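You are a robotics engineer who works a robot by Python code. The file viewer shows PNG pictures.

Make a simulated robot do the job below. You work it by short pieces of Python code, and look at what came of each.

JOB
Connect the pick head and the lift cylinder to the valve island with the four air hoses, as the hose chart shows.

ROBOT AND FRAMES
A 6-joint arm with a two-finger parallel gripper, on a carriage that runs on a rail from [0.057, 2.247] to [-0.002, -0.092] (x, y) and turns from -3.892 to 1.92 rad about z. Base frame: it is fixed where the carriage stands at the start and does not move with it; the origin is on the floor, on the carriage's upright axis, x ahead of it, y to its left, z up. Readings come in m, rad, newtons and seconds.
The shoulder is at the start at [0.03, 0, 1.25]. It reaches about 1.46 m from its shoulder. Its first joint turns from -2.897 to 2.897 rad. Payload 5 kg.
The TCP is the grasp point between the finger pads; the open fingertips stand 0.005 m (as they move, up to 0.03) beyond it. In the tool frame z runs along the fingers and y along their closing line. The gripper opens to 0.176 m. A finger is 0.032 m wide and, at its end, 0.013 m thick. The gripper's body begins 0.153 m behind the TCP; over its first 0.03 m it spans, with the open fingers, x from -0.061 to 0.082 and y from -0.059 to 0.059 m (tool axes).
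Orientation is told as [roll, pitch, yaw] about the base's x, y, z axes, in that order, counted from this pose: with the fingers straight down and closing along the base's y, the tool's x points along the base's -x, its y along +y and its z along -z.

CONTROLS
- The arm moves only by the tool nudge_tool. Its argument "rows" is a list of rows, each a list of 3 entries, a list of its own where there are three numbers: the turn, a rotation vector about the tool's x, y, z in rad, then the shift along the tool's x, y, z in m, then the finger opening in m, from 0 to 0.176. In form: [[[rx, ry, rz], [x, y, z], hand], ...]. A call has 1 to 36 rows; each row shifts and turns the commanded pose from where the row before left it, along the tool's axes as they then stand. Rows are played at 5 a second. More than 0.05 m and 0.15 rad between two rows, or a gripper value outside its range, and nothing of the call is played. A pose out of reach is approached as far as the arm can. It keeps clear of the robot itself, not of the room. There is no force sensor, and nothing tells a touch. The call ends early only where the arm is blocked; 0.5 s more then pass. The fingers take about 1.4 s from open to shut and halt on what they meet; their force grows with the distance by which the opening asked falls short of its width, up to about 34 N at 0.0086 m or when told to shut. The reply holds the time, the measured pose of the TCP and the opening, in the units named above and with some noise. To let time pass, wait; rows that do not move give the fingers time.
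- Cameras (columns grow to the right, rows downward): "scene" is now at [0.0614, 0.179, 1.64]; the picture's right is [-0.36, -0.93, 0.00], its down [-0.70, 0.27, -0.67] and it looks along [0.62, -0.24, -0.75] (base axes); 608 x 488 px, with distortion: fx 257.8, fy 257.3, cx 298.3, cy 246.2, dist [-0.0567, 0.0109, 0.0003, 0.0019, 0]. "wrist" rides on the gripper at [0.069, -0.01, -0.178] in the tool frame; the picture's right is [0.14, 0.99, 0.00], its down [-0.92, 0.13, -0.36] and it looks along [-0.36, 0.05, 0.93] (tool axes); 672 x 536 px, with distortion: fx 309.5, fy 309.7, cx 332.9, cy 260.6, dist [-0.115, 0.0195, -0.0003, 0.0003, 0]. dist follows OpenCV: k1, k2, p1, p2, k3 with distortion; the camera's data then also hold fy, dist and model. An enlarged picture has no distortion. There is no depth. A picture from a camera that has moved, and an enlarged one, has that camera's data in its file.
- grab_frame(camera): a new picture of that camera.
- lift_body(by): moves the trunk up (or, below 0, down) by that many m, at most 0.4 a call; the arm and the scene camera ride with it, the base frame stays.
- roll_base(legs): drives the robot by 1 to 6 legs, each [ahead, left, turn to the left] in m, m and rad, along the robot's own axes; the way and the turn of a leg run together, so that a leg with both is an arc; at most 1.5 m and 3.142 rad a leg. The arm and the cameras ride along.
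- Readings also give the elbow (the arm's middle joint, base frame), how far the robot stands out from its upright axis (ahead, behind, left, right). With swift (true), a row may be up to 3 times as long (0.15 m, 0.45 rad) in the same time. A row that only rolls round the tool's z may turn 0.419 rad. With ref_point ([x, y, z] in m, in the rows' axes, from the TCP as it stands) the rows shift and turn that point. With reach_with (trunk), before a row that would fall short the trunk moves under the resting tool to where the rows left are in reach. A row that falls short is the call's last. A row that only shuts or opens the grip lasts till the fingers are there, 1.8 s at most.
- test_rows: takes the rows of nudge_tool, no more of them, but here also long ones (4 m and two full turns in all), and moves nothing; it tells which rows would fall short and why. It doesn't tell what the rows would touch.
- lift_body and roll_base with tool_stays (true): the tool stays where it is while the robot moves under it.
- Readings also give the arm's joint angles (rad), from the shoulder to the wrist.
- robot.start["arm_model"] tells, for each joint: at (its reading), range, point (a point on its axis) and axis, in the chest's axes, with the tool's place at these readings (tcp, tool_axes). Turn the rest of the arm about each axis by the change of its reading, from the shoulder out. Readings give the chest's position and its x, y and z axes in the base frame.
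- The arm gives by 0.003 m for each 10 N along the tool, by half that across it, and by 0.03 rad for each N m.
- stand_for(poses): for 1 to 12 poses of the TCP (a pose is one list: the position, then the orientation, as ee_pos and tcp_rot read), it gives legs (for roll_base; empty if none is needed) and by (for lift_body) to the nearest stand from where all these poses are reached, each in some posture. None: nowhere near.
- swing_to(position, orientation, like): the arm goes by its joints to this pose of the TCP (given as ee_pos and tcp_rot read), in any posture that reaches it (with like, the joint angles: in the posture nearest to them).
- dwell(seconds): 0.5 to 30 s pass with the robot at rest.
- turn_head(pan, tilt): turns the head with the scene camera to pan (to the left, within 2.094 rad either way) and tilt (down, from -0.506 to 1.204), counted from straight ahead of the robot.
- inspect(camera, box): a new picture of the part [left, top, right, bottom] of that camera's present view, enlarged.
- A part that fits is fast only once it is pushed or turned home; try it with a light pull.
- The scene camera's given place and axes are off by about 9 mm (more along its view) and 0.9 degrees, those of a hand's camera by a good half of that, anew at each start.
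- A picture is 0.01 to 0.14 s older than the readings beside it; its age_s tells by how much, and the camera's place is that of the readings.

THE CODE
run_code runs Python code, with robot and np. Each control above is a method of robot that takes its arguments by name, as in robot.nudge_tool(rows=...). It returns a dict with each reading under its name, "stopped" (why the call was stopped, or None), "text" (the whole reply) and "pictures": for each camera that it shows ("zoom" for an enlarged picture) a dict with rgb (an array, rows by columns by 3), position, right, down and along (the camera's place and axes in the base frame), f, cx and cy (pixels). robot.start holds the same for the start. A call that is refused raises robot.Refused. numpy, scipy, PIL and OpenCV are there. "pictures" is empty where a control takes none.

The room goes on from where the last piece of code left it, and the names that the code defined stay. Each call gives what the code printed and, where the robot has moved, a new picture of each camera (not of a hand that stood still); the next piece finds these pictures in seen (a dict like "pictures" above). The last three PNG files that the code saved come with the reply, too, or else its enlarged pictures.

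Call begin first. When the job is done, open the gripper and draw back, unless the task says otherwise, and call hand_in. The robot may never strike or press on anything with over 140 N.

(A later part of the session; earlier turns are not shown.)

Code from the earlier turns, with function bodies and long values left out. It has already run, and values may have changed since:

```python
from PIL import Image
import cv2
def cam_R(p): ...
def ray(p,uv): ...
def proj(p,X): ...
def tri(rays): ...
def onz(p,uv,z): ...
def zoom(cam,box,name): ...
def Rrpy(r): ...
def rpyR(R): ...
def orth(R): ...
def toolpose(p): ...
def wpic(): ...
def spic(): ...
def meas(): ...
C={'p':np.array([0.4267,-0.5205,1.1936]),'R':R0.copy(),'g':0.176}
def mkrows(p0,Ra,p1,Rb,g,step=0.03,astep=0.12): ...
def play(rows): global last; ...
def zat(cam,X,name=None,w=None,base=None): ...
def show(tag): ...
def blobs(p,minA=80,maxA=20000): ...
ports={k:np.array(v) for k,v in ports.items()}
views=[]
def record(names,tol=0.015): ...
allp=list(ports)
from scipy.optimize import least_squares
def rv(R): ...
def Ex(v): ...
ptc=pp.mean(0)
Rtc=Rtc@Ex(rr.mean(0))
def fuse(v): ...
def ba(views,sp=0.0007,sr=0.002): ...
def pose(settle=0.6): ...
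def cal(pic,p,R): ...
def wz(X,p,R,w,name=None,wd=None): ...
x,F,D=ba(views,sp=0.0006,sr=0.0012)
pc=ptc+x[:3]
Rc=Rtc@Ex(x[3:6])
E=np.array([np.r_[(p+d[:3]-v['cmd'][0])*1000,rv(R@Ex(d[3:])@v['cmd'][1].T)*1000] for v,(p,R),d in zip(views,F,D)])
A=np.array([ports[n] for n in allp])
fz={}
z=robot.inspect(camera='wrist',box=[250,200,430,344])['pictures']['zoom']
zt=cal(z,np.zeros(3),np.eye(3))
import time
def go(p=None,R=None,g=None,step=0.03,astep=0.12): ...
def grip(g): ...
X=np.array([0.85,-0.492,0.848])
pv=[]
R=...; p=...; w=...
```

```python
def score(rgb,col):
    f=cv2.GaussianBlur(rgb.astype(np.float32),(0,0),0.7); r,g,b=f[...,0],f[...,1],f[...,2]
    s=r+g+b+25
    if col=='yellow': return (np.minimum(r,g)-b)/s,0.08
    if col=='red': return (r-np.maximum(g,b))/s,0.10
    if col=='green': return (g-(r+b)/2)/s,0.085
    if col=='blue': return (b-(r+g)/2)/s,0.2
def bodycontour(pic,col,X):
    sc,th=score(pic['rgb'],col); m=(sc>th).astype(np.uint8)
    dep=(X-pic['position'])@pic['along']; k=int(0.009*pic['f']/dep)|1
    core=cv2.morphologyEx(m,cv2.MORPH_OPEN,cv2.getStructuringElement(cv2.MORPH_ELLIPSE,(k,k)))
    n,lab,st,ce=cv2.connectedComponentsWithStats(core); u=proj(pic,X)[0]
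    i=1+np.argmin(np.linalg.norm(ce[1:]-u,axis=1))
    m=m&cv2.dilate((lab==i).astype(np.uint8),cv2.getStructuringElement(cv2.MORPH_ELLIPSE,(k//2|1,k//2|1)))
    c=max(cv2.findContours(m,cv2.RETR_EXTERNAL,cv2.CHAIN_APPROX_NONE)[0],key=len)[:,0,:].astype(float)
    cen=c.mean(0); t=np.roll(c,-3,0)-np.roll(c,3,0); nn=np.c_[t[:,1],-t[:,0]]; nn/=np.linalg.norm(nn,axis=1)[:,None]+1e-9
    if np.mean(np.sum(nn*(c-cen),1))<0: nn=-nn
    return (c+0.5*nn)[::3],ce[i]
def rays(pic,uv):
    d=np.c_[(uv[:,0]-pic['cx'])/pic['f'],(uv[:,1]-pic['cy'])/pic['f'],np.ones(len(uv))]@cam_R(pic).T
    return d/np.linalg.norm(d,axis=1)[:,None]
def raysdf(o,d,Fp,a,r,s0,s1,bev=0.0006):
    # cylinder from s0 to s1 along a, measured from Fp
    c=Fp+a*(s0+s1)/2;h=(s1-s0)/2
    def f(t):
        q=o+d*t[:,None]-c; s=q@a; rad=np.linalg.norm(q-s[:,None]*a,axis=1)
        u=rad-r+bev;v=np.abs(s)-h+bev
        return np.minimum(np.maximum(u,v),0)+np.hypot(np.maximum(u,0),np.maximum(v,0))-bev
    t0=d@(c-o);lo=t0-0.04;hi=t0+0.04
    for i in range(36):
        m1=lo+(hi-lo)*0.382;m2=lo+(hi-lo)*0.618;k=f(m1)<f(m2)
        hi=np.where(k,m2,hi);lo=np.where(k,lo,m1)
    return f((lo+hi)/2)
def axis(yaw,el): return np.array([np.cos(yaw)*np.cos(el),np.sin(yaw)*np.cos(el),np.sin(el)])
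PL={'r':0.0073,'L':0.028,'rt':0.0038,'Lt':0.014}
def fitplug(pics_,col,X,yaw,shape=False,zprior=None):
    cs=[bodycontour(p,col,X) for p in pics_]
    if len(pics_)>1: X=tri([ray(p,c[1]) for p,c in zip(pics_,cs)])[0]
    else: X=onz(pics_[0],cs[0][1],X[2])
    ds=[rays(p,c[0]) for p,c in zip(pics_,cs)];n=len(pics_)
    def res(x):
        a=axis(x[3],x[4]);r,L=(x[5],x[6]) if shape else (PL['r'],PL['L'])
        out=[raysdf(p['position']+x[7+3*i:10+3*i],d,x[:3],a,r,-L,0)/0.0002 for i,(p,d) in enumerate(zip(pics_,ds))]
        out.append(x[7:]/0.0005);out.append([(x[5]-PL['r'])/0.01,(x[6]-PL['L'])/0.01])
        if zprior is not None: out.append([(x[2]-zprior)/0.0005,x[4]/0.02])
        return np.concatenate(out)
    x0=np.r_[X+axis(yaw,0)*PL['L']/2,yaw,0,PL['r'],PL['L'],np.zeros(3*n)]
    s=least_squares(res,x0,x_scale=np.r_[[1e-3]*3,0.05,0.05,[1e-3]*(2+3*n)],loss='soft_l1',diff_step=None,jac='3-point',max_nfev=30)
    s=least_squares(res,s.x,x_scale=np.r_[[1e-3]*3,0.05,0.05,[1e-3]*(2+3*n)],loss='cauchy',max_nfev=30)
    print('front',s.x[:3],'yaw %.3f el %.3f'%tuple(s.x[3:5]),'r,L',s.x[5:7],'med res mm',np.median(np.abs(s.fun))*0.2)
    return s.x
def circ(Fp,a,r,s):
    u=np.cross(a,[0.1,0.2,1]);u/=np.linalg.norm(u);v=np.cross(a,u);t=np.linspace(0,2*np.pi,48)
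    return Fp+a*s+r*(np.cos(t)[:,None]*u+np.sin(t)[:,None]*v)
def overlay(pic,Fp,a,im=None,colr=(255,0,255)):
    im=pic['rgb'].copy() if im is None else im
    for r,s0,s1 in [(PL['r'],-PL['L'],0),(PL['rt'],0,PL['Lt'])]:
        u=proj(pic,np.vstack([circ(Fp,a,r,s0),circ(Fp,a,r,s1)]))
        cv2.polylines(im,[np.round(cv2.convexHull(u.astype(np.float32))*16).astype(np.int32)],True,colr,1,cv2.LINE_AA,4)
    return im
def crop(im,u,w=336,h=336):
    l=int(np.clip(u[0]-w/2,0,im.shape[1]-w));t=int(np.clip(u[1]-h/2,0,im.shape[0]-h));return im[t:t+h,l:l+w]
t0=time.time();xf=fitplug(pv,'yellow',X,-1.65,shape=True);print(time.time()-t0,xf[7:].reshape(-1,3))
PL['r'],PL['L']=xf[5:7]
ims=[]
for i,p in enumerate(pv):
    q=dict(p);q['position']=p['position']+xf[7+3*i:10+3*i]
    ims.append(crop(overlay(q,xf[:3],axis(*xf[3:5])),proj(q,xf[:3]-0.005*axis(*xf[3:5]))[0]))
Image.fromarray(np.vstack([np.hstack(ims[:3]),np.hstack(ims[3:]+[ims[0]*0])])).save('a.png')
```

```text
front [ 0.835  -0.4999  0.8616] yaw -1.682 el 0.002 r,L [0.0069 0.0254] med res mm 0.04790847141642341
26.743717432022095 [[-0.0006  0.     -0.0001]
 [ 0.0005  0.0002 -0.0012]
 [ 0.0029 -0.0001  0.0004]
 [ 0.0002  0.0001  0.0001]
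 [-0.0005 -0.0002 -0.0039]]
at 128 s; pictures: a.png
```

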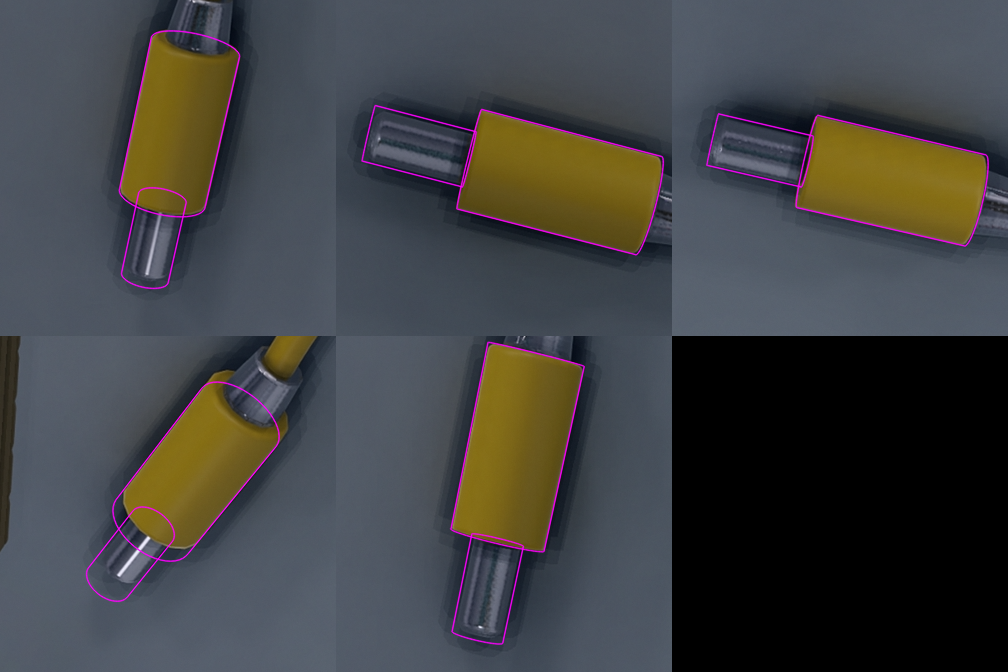

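```python
ang=np.linspace(0,2*np.pi,72,endpoint=False);ND=np.c_[np.cos(ang),np.sin(ang)]
def pj(pic,X,off=0):
    c=(X-pic['position']-off)@cam_R(pic); return c[:,:2]/c[:,2:]*pic['f']+[pic['cx'],pic['cy']]
def bodypts(Fp,a,r,L):
    return np.vstack([circ(Fp,a,r-0.0003,0),circ(Fp,a,r,-0.0003),circ(Fp,a,r,-L+0.0009),circ(Fp,a,r-0.0007,-L)])
def fitplug(pics_,col,X,yaw,shape=False,zprior=None,so=0.0005):
    cs=[bodycontour(p,col,X) for p in pics_];n=len(pics_)
    if n>1 and zprior is None: X,e=tri([ray(p,c[1]) for p,c in zip(pics_,cs)]);print('tri',X,np.round(e,4))
    else: X=onz(pics_[0],cs[0][1],zprior)
    H=[(c[0]@ND.T).max(0) for c in cs]
    def res(x):
        a=axis(x[3],x[4]);r,L=(x[5],x[6]) if shape else (PL['r'],PL['L'])
        P=bodypts(x[:3],a,r,L);out=[]
        for i,(p,h) in enumerate(zip(pics_,H)):
            e=((pj(p,P,x[7+3*i:10+3*i])@ND.T).max(0)-h)/2.0
            out.append(np.sign(e)*np.sqrt(2*(np.sqrt(1+e*e)-1)))
        out.append(x[7:]/so);out.append([(x[5]-PL['r'])/0.01,(x[6]-PL['L'])/0.01])
        if zprior is not None: out.append([(x[2]-zprior)/0.0005,x[4]/0.02])
        return np.concatenate(out)
    x0=np.r_[X+axis(yaw,0)*PL['L']/2,yaw,0,PL['r'],PL['L'],np.zeros(3*n)]
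    s=least_squares(res,x0,x_scale=np.r_[[1e-3]*3,0.05,0.05,[1e-3]*(2+3*n)])
    print('front',s.x[:3],'yaw %.3f el %.3f'%tuple(s.x[3:5]),'r,L',s.x[5:7],'rms px',np.std(s.fun[:72*n])*2)
    return s.x
def showfit(pv,xf,name='a.png'):
    ims=[]
    for i,p in enumerate(pv):
        q=dict(p);q['position']=p['position']+xf[7+3*i:10+3*i]
        ims.append(crop(overlay(q,xf[:3],axis(*xf[3:5])),proj(q,xf[:3]-0.005*axis(*xf[3:5]))[0]))
    while len(ims)%3 and len(ims)>3: ims.append(ims[0]*0)
    Image.fromarray(np.vstack([np.hstack(ims[i:i+3]) for i in range(0,len(ims),3)])).save(name)
t0=time.time();xf=fitplug(pv,'yellow',X,-1.65,shape=True);print(time.time()-t0,xf[7:].reshape(-1,3))
PL['r'],PL['L']=xf[5:7];showfit(pv,xf)
```

```text
tri [ 0.8362 -0.4876  0.8602] [0.0015 0.0005 0.0019 0.0007 0.0008]
front [ 0.8352 -0.5006  0.8581] yaw -1.671 el -0.051 r,L [0.0069 0.0258] rms px 1.6272930980081046
0.9346122741699219 [[-0.0004  0.0007  0.0001]
 [ 0.0001 -0.0004 -0.0007]
 [ 0.0013 -0.0006  0.    ]
 [-0.0006  0.0009  0.0012]
 [-0.0003 -0.0006 -0.0006]]
at 128 s; pictures: a.png
```

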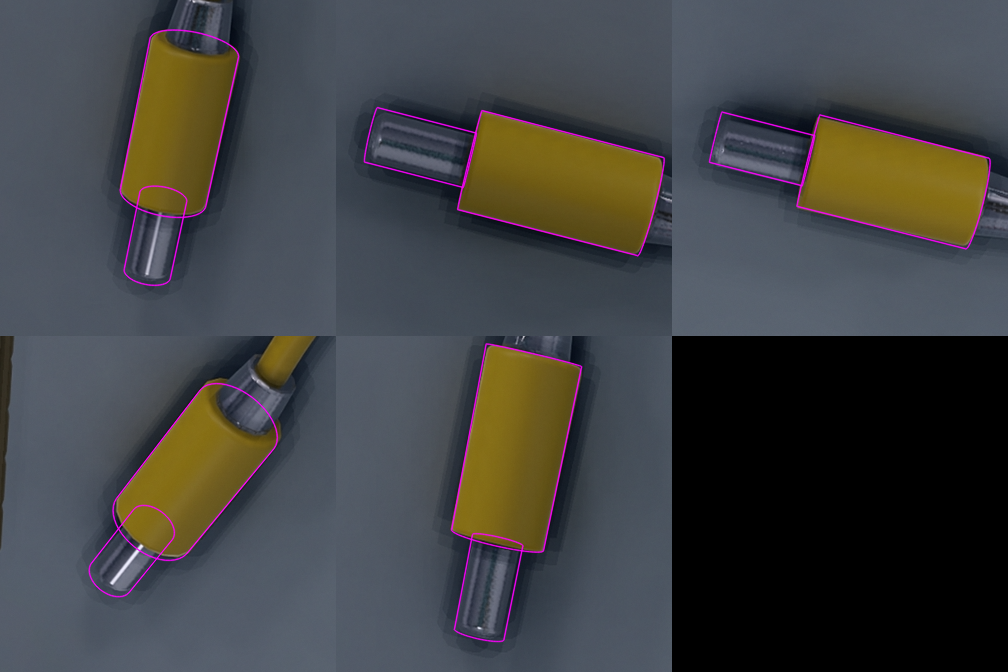

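```python
def visdirs(p,Fp,a,off=0):
    P=bodypts(Fp,a,PL['r'],PL['L']);u=pj(p,P,off);sp=u[np.argmax(u@ND.T,0)]
    s=(p['position']-Fp)@a;ok=np.ones(72,bool);occ=None
    if s<-PL['L']: occ=np.vstack([circ(Fp,a,0.0058,-PL['L']),circ(Fp,a,0.0043,-PL['L']-0.009),circ(Fp,a,0.003,-PL['L']-0.02)])
    elif s>0: occ=np.vstack([circ(Fp,a,0.004,0),circ(Fp,a,0.004,0.014)])
    if occ is not None:
        h=cv2.convexHull(pj(p,occ,off).astype(np.float32))
        ok=np.array([cv2.pointPolygonTest(h,(float(q[0]),float(q[1])),True)<-5 for q in sp])
    return ok
def fitplug(pics_,col,X,yaw,shape=False,zprior=None,so=0.0005):
    cs=[bodycontour(p,col,X) for p in pics_];n=len(pics_)
    if n>1 and zprior is None: X,e=tri([ray(p,c[1]) for p,c in zip(pics_,cs)])
    else: X=onz(pics_[0],cs[0][1],zprior)
    H=[(c[0]@ND.T).max(0) for c in cs];W=[np.ones(72)]*n
    def res(x):
        a=axis(x[3],x[4]);r,L=(x[5],x[6]) if shape else (PL['r'],PL['L'])
        P=bodypts(x[:3],a,r,L);out=[]
        for i,(p,h) in enumerate(zip(pics_,H)):
            e=((pj(p,P,x[7+3*i:10+3*i])@ND.T).max(0)-h)/2.0*W[i]
            out.append(np.sign(e)*np.sqrt(2*(np.sqrt(1+e*e)-1)))
        out.append(x[7:]/so);out.append([(x[5]-PL['r'])/0.01,(x[6]-PL['L'])/0.01])
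        if zprior is not None: out.append([(x[2]-zprior)/0.0005,x[4]/0.02])
        return np.concatenate(out)
    x=np.r_[X+axis(yaw,0)*PL['L']/2,yaw,0,PL['r'],PL['L'],np.zeros(3*n)]
    for it in range(3):
        s=least_squares(res,x,x_scale=np.r_[[1e-3]*3,0.05,0.05,[1e-3]*(2+3*n)]);x=s.x
        W=[visdirs(p,x[:3],axis(x[3],x[4]),x[7+3*i:10+3*i])*1.0 for i,p in enumerate(pics_)]
    print('front',x[:3],'yaw %.3f el %.3f'%tuple(x[3:5]),'r,L',x[5:7],'rms px',np.std(s.fun[:72*n])*2)
    return x
xf=fitplug(pv,'yellow',X,-1.65,shape=True);print(xf[7:].reshape(-1,3),xf[5:7]*1000)
PL['r'],PL['L']=xf[5:7];PL['Lt']=0.0135;PL['rt']=0.0036;showfit(pv,xf)
```

```text
front [ 0.8353 -0.5005  0.8576] yaw -1.678 el -0.015 r,L [0.007  0.0261] rms px 0.6126531034176843
[[-0.0002  0.0008 -0.0003]
 [ 0.     -0.0002 -0.0002]
 [ 0.0007 -0.0005  0.0003]
 [-0.0005  0.0002  0.0004]
 [-0.     -0.0003 -0.0002]] [ 6.954  26.1228]
at 128 s; pictures: a.png
```

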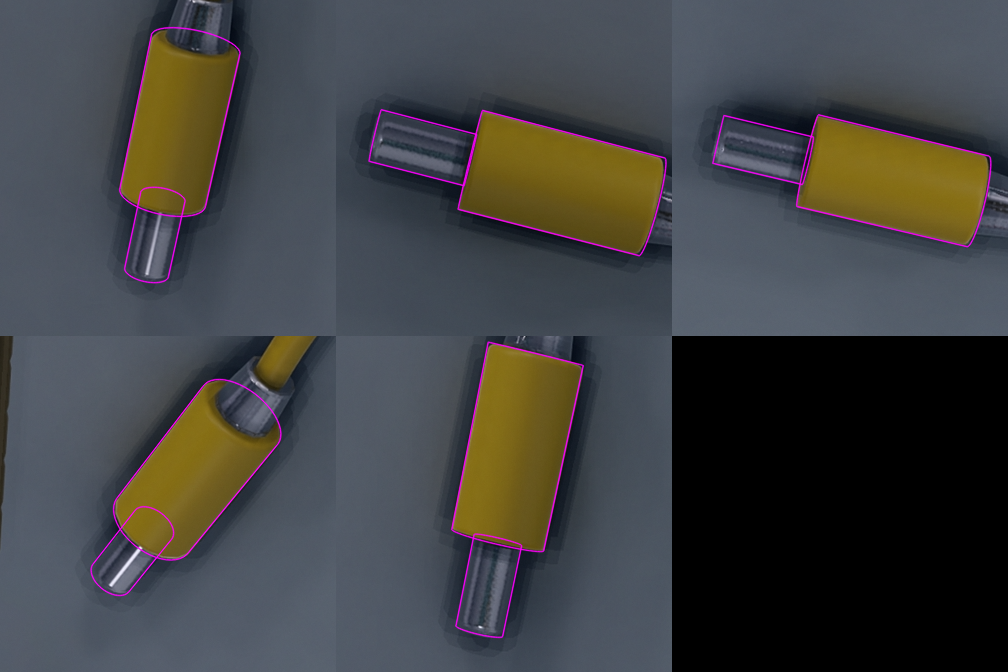

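```python
ZP=0.8576; BACK=0.022; ZG=0.8805
PL['r']=0.00696
def graspPose(Fp,yaw,z=ZG):
    p=Fp-axis(yaw,0)*BACK; p=np.array([p[0],p[1],z]); return p,Rrpy([0,0,yaw])
def resync(p,R):
    C['p']=p.copy();C['R']=R.copy()
def look(col,Fp,yaw,name='a.png'):
    p,R,w,r=pose(); z=wz(Fp-axis(yaw,0)*0.008,p,R,w)
    x=fitplug([z],col,Fp-axis(yaw,0)*0.013,yaw,zprior=ZP,so=0.0002)
    im=overlay(z,x[:3],axis(*x[3:5])); Image.fromarray(im).save(name)
    print('tool',p,'cmd diff',((p-C['p'])*1000).round(1),'plug in tool',(R.T@(x[:3]-p)*1000).round(1),R.T@axis(*x[3:5]))
    return x,p,R,z
Fp,yaw=xf[:3].copy(),xf[3]
gp,gR=graspPose(Fp,yaw,0.905)
go(gp+[0,0,0.03],gR,g=0.032);go(gp,step=0.015)
x1,p,R,z=look('yellow',Fp,yaw)
```

```text
front [ 0.8349 -0.5004  0.8578] yaw -1.680 el 0.002 r,L [0.007  0.0261] rms px 0.22983142253165958
tool [ 0.8381 -0.4791  0.9062] cmd diff [ 0.4 -0.5  1.2] plug in tool [-21.6  -0.9  48.3] [-1.     -0.0054 -0.0049]
at 130 s; pictures: scene, wrist, a.png
```

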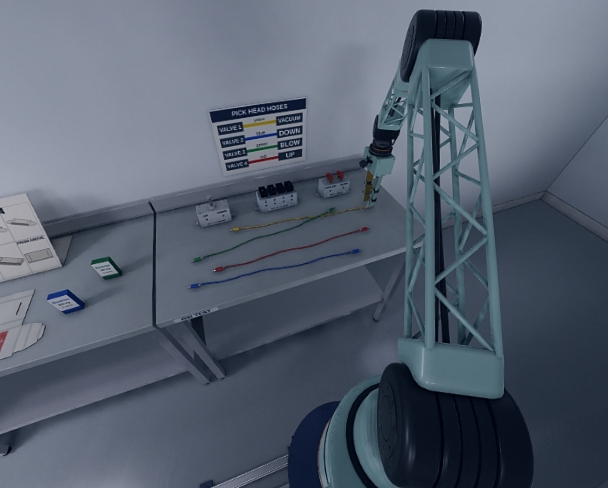

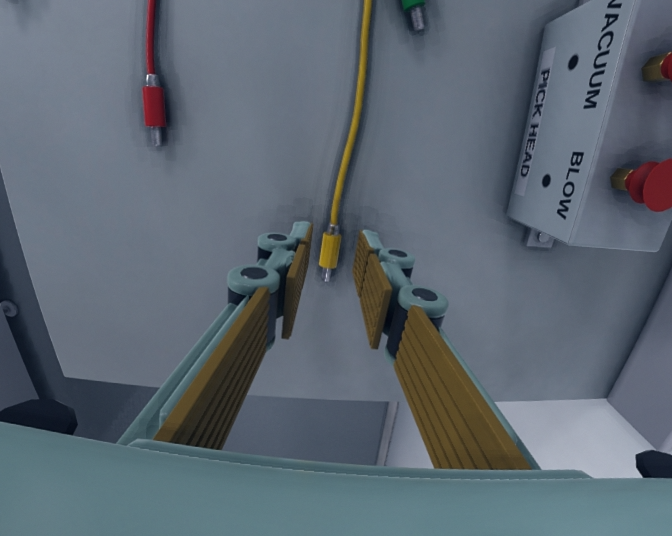

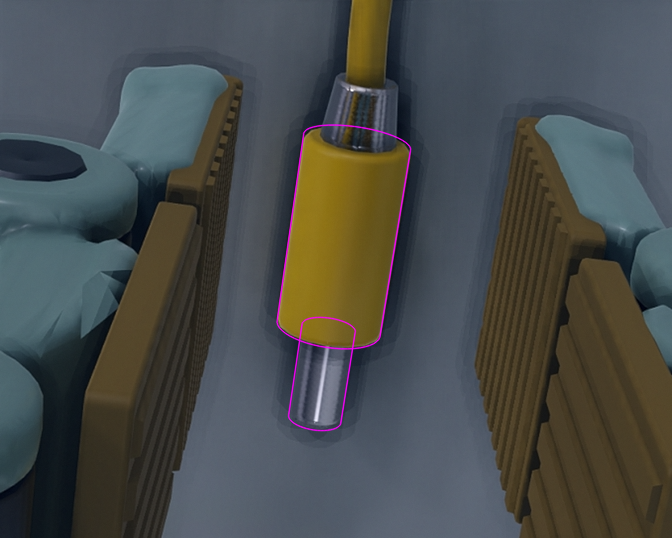

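```python
gp,gR=graspPose(x1[:3],x1[3],0.8845)
go(gp,gR,step=0.008)
x2,p,R,z=look('yellow',x1[:3],x1[3])
gp[2]=0.8805-0.0006
go(gp,step=0.003)
x2,p,R,z=look('yellow',x1[:3],x1[3])
zs=zat('scene',x2[:3],'b.png')
```

```text
front [ 0.8354 -0.5006  0.8573] yaw -1.682 el -0.001 r,L [0.007  0.0261] rms px 0.256114222581465
tool [ 0.8375 -0.4801  0.8865] cmd diff [ 0.1 -1.5  2. ] plug in tool [-20.7   0.   29.2] [-1.     -0.0081 -0.0014]
front [ 0.8349 -0.5008  0.8576] yaw -1.684 el 0.001 r,L [0.007  0.0261] rms px 0.18671670045908836
tool [ 0.8363 -0.4794  0.8829] cmd diff [-1.1 -0.8  3. ] plug in tool [-21.6   0.9  25.2] [-0.9999 -0.0093 -0.0047]
at 133 s; pictures: scene, wrist, a.png, b.png
```

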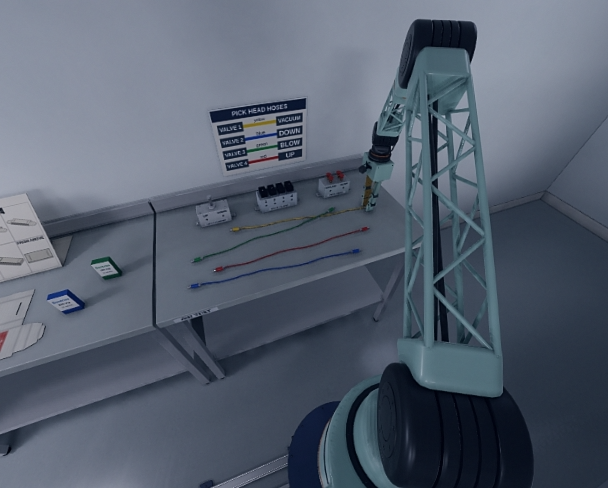

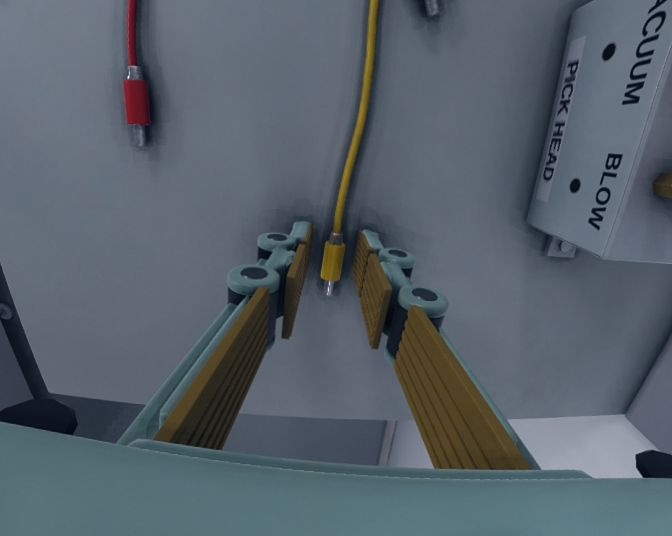

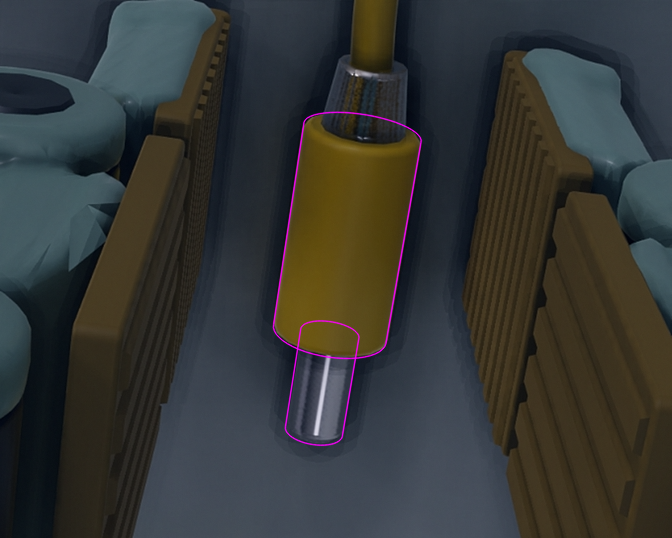

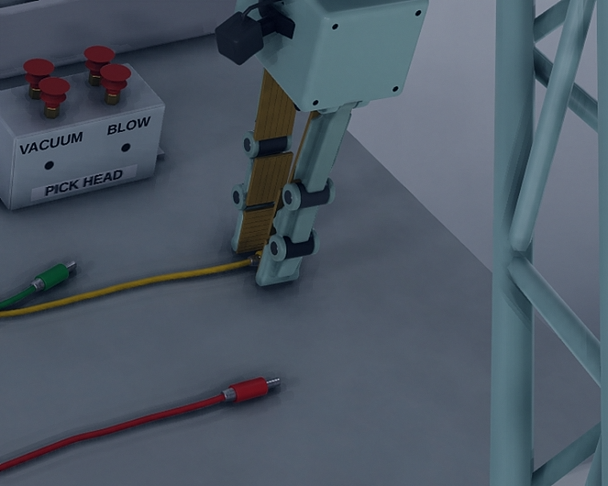

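```python
go(C['p']+[0,0,-0.002])
x2,p,R,z=look('yellow',x1[:3],x1[3])
```

```text
front [ 0.8349 -0.5012  0.8575] yaw -1.684 el -0.001 r,L [0.007  0.0261] rms px 0.22126902117579886
tool [ 0.8362 -0.4799  0.8798] cmd diff [-1.1 -1.4  1.9] plug in tool [-21.3   1.   22.3] [-1.     -0.0083 -0.0015]
at 135 s; pictures: scene, wrist, a.png
```

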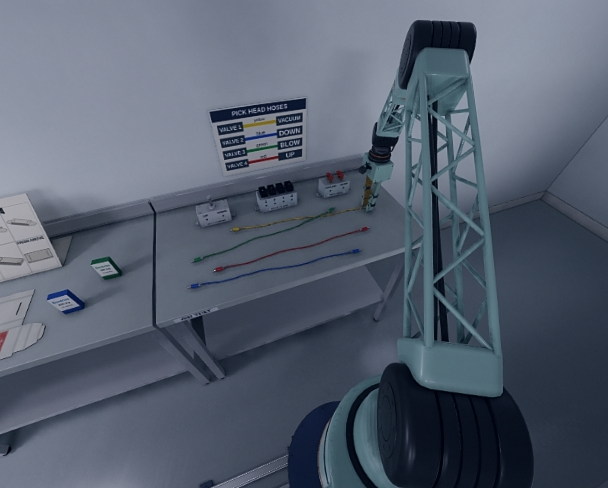

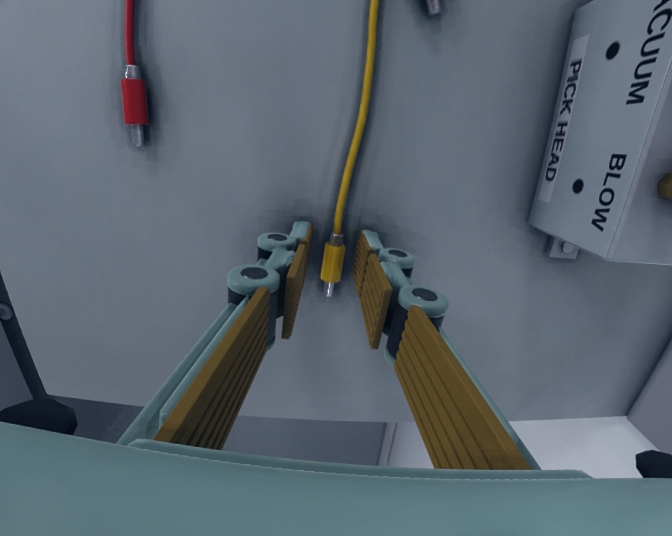

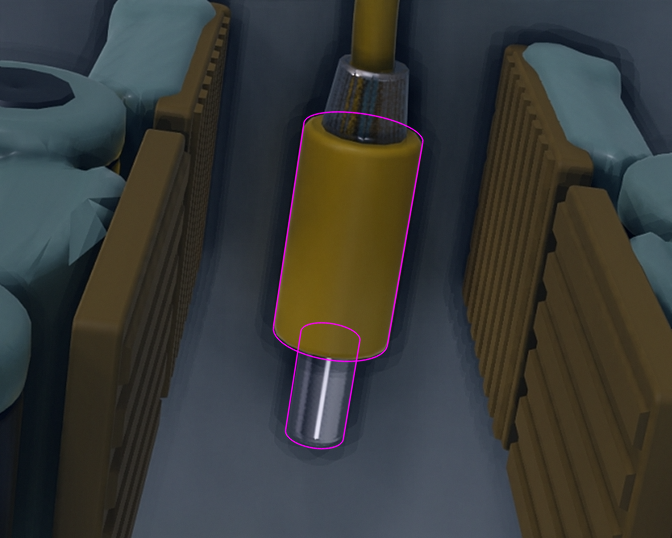

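```python
hand={'F':R.T@(x2[:3]-p),'a':R.T@axis(*x2[3:5])}
HB=[276,226,388,315]
def hpic():
    return cal(robot.inspect(camera='wrist',box=HB)['pictures']['zoom'],np.zeros(3),np.eye(3))
grip(0.02);grip(0.0);p,R,w,r=pose();print(p,r['finger_gap'])
h0=hpic()
Fh=hand['F']*[1,0,1]+[0,0.0004,0]
go(C['p']+[0,0,0.015],step=0.008);p,R,w,r=pose();print(p,r['finger_gap'])
h1=hpic()
Image.fromarray(np.hstack([overlay(h0,Fh,np.array([-1.,0,0])),overlay(h1,Fh,np.array([-1.,0,0]))])).save('a.png')
Image.fromarray(h1['rgb']).save('b.png')
```

```text
[ 0.836  -0.4801  0.8796] 0.0136
[ 0.8371 -0.4795  0.8948] 0.0136
at 138 s; pictures: scene, wrist, a.png, b.png
```

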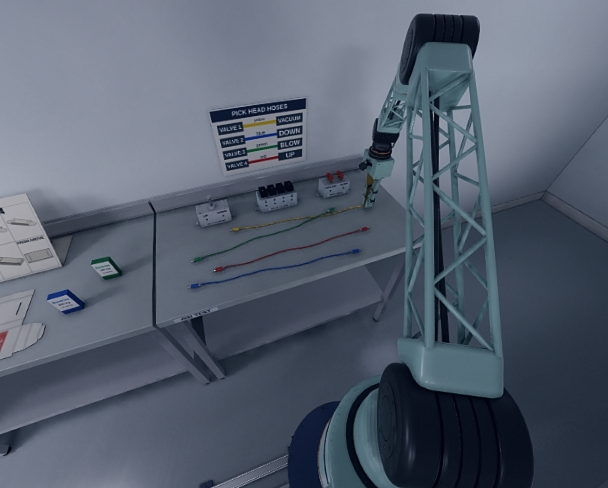

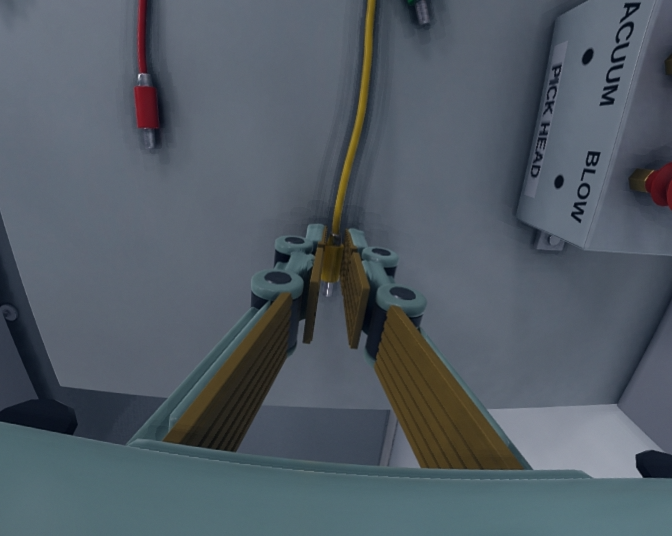

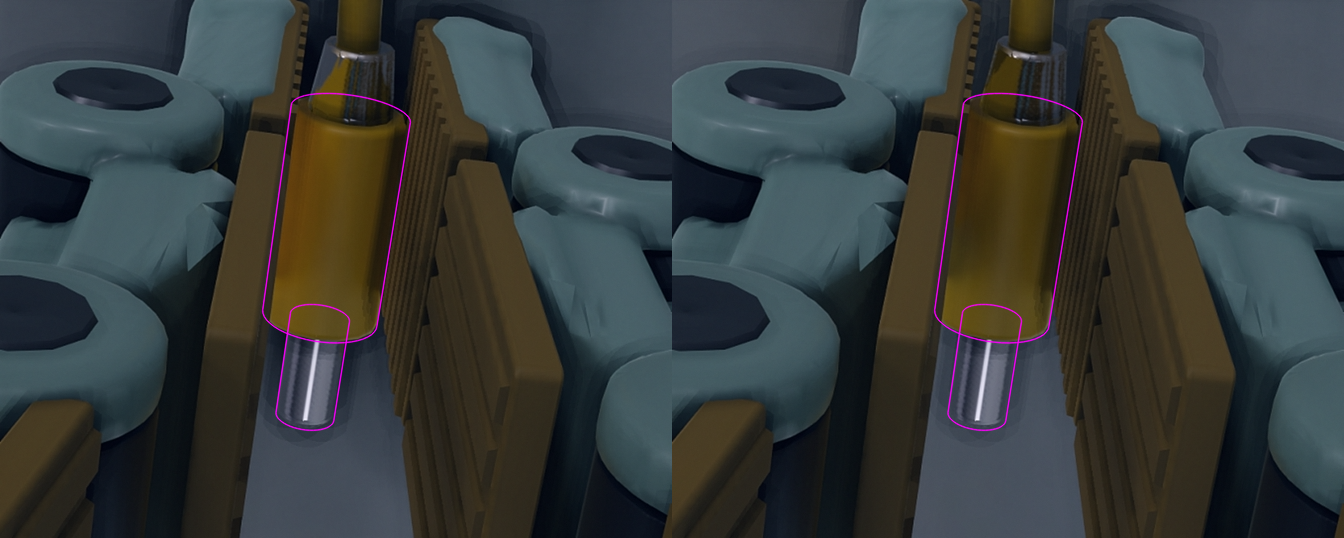

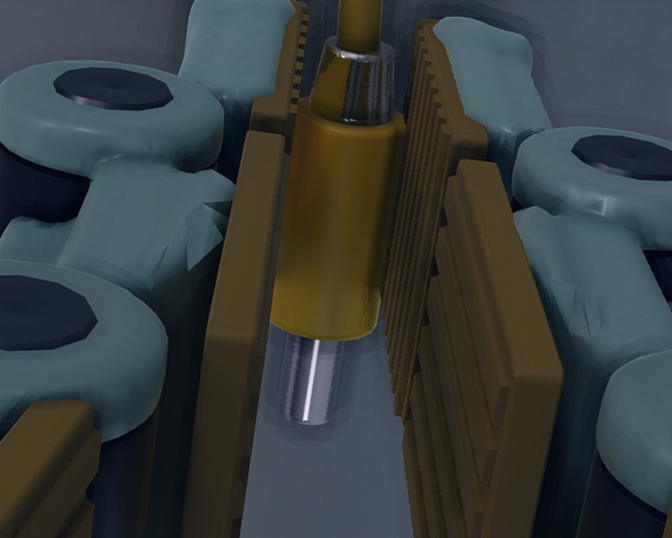

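```python
YAW=-0.0254; AIN=axis(YAW,0); LAT=np.array([-np.sin(YAW),np.cos(YAW),0]); RIN=Rrpy([0,0,YAW])
hand['F']=np.array([-0.0210,0.0004,0.0225]);hand['a']=np.array([-1.,0,0])
def tcpfor(n,gap):
    return ports[n]-AIN*(PL['Lt']+gap)-RIN@hand['F']
go(C['p']+[0,0,0.03],step=0.015)
go([0.87,-0.40,0.925],Rrpy([0,0,-0.7]),step=0.015,astep=0.08)
go(tcpfor('VAC',0.02),RIN,step=0.012,astep=0.08)
def portobs(n,p,R,h):
    q=cal(h,p,R);u=pj(q,ports[n][None])[0]
    bs=[b for b in blobs(h) if np.hypot(b[0]-u[0],b[1]-u[1])<45 and 50<b[3]<95]
    return u,(min(bs,key=lambda b:np.hypot(b[0]-u[0],b[1]-u[1])) if bs else None)
def status(n,name='a.png'):
    p,R,w,r=pose();h=hpic()
    tip=p+R@(hand['F']+hand['a']*PL['Lt']);d=tip-ports[n]
    u,b=portobs(n,p,R,h)
    print('gap',r['finger_gap'],'tip rel port mm (in,lat,up)',np.round([d@AIN*1000,d@LAT*1000,d[2]*1000],1),'rot',(rv(R@RIN.T)*1000).round(0),'cmd diff',((p-C['p'])*1000).round(1),'port px pred',u.round(1),'seen',None if b is None else np.round(b,1))
    im=overlay(h,hand['F'],hand['a'])
    cv2.polylines(im,[np.round(pj(cal(h,p,R),circ(ports[n],AIN,0.0041,0))*16).astype(np.int32)],True,(0,255,255),1,cv2.LINE_AA,4)
    Image.fromarray(np.hstack([im,h['rgb']])).save(name)
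    return p,R,h,b
p,R,h,b=status('VAC');zs=zat('scene',ports['VAC'],'b.png')
```

```text
gap 0.014 tip rel port mm (in,lat,up) [-19.   -1.8   1. ] rot [-5. -0. -5.] cmd diff [ 1.  -1.5  0.9] port px pred [299.5 542.3] seen None
at 144 s; pictures: scene, wrist, a.png, b.png
```

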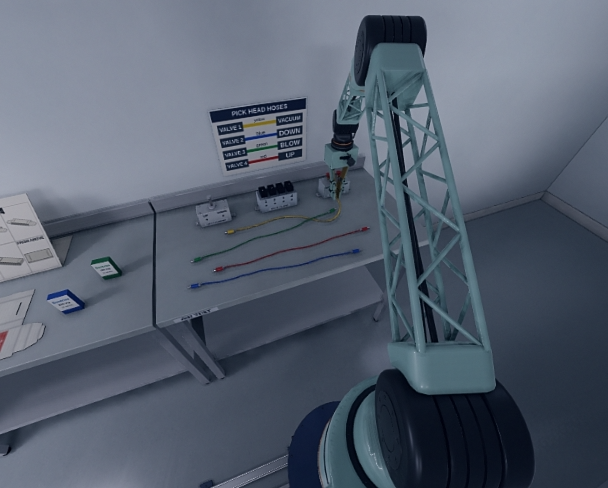

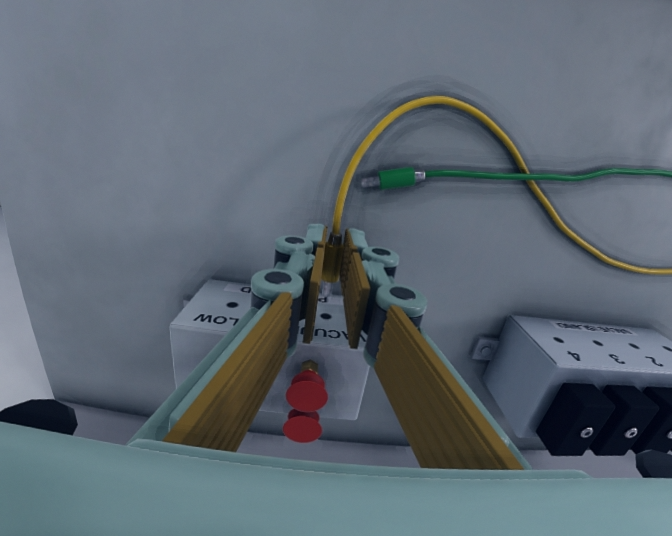

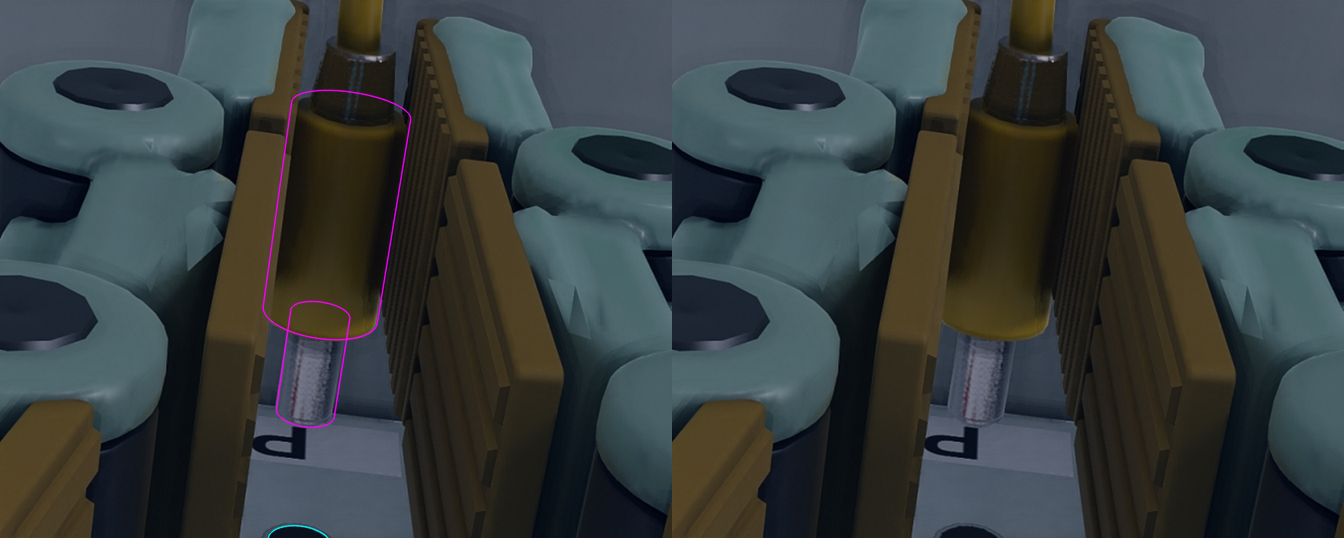

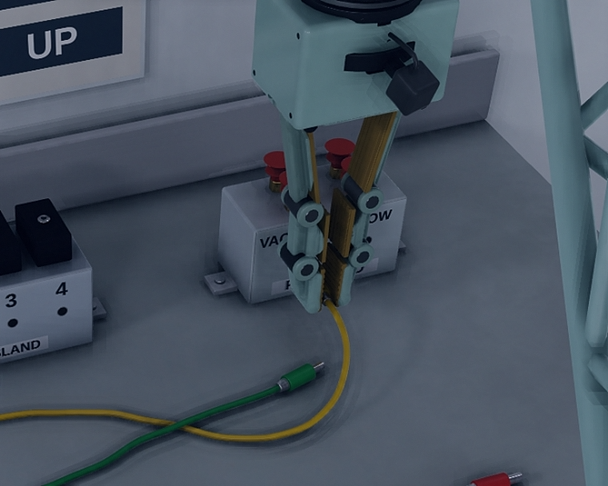

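```python
HB=[274,236,386,325]
def status(n,name='a.png',verbose=True):
    p,R,w,r=pose();h=hpic()
    u,b=portobs(n,p,R,h)
    Pt=R.T@(ports[n]-p);tipT=hand['F']+hand['a']*PL['Lt']
    f=lambda d:np.array([d@AIN,d@LAT,d[2]])
    d0=f(R@(tipT-Pt));d=d0
    if b is not None:
        o,dd=ray(h,b[:2]);Pt=o+dd*((Pt-o)@dd);d=f(R@(tipT-Pt))
    if verbose: print('gap',r['finger_gap'],'tip-port mm (in,lat,up) by readings',(d0*1000).round(1),'with picture',None if b is None else (d*1000).round(1),'rot',(rv(R@RIN.T)*1000).round(0),'cmd diff',((p-C['p'])*1000).round(1))
    im=overlay(h,hand['F'],hand['a'])
    cv2.polylines(im,[np.round(pj(h,circ(Pt,R.T@AIN,0.0041,0))*16).astype(np.int32)],True,(0,255,255),1,cv2.LINE_AA,4)
    if name: Image.fromarray(np.hstack([im,h['rgb']])).save(name)
    return d,p,R,h,b
def mv(i=0,l=0,u=0,**k): go(C['p']+AIN*i+LAT*l+np.array([0,0,u]),**k)
d,p,R,h,b=status('VAC')
go(C['p']+AIN*(-0.008-d[0])-LAT*d[1]-[0,0,d[2]],Ex(-rv(R@RIN.T))@C['R'],step=0.006)
d,p,R,h,b=status('VAC')
mv(-0.004-d[0],-d[1],-d[2])
d,p,R,h,b=status('VAC')
```

```text
gap 0.014 tip-port mm (in,lat,up) by readings [-19.   -1.8   0.9] with picture [-19.   -1.7   0.9] rot [-5. -0. -5.] cmd diff [ 1.  -1.5  0.9]
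gap 0.0136 tip-port mm (in,lat,up) by readings [-11.4  -0.4   0.8] with picture [-10.2   0.3   1.5] rot [ 5. -1.  4.] cmd diff [-2.5 -2.2  1.7]
gap 0.0136 tip-port mm (in,lat,up) by readings [-2.6  0.6 -0.5] with picture None rot [ 5. -2.  4.] cmd diff [ 0.1 -1.   1.8]
at 148 s; pictures: scene, wrist, a.png
```

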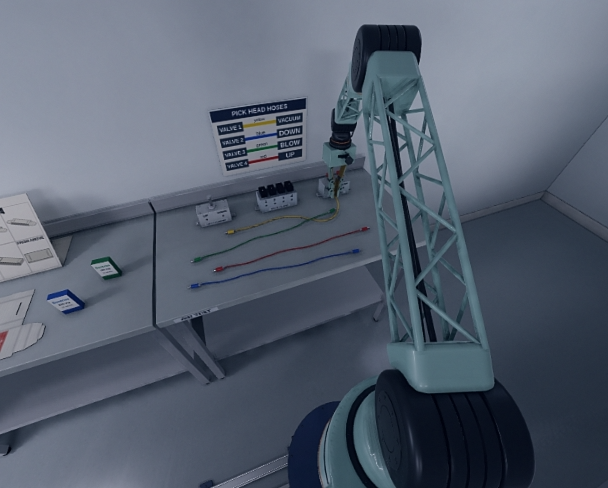

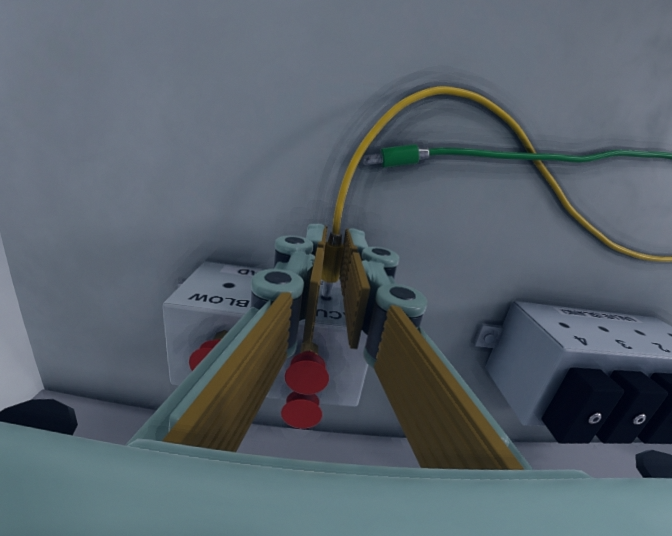

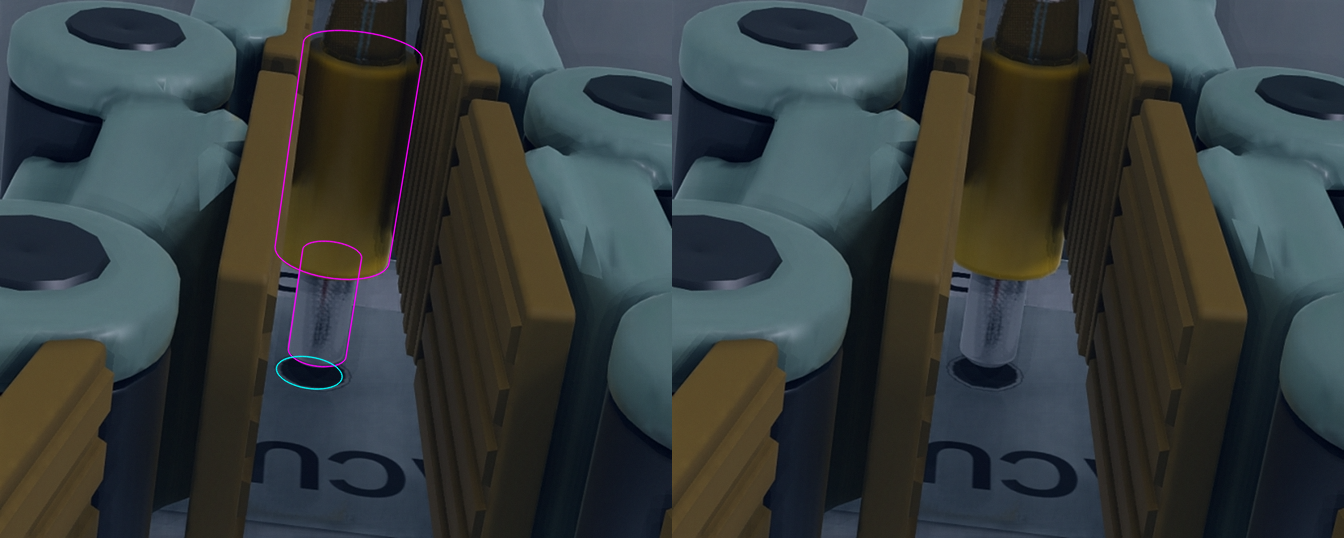

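```python
mv(0.006,0,0.0002,step=0.002)
d,p,R,h,b=status('VAC')
```

```text
gap 0.0136 tip-port mm (in,lat,up) by readings [ 3.7  0.1 -1.5] with picture None rot [6. 3. 6.] cmd diff [ 0.5 -1.6  0.8]
at 149 s; pictures: scene, wrist, a.png
```

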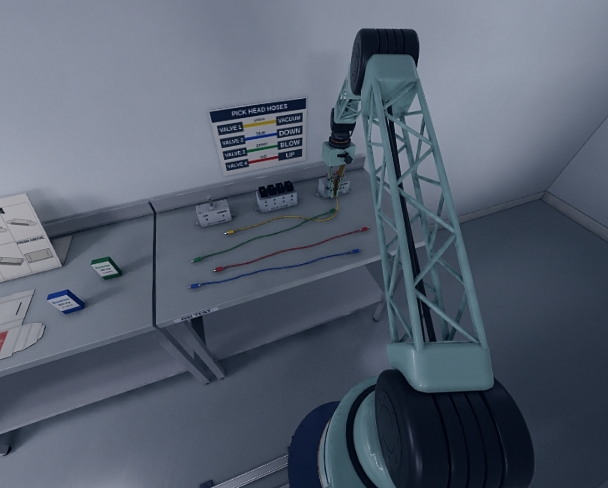

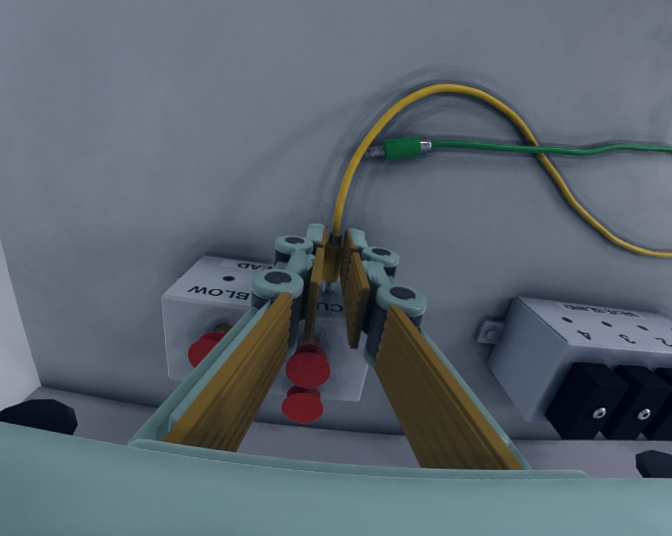

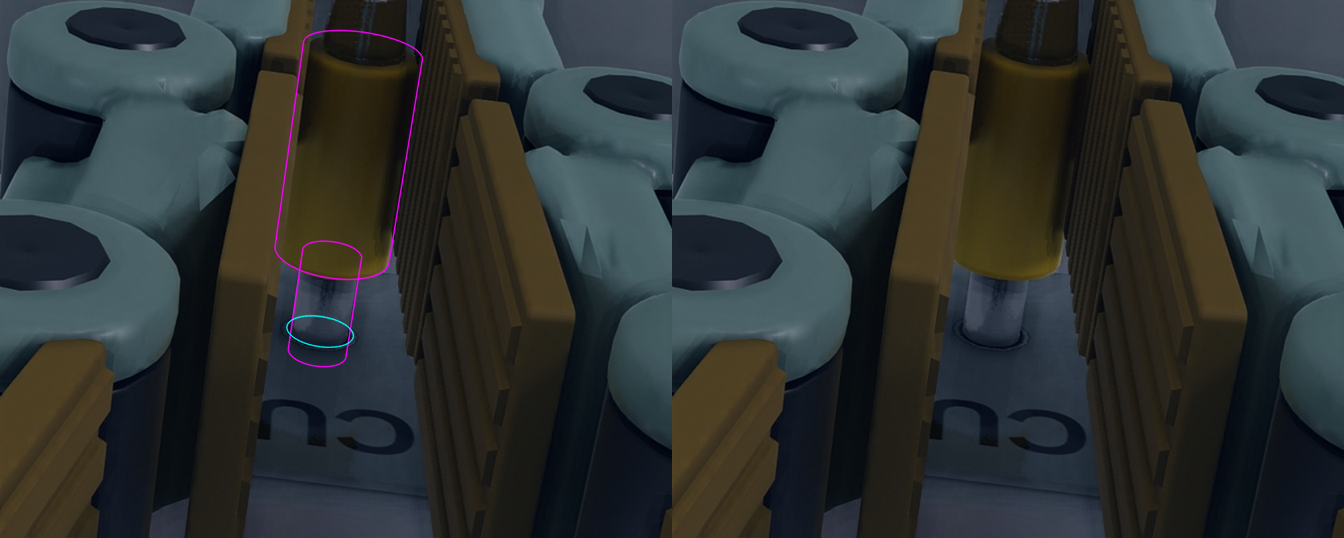

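```python
mv(0.005,0,0.0004,step=0.002);d,p,R,h,b=status('VAC','a.png')
mv(0.004,step=0.002);d,p,R,h,b=status('VAC','b.png')
mv(0.002,step=0.001);d,p,R,h,b=status('VAC','c.png')
```

```text
gap 0.0136 tip-port mm (in,lat,up) by readings [ 8.   0.2 -0.7] with picture None rot [7. 5. 7.] cmd diff [-0.2 -1.5  1.4]
gap 0.0136 tip-port mm (in,lat,up) by readings [ 9.1 -0.4 -0.8] with picture None rot [9. 9. 8.] cmd diff [-3.  -2.1  1.3]
gap 0.0136 tip-port mm (in,lat,up) by readings [10.2  0.8 -0.4] with picture None rot [ 7. 10.  7.] cmd diff [-3.8 -0.8  1.8]
at 153 s; pictures: scene, wrist, a.png, b.png, c.png
```

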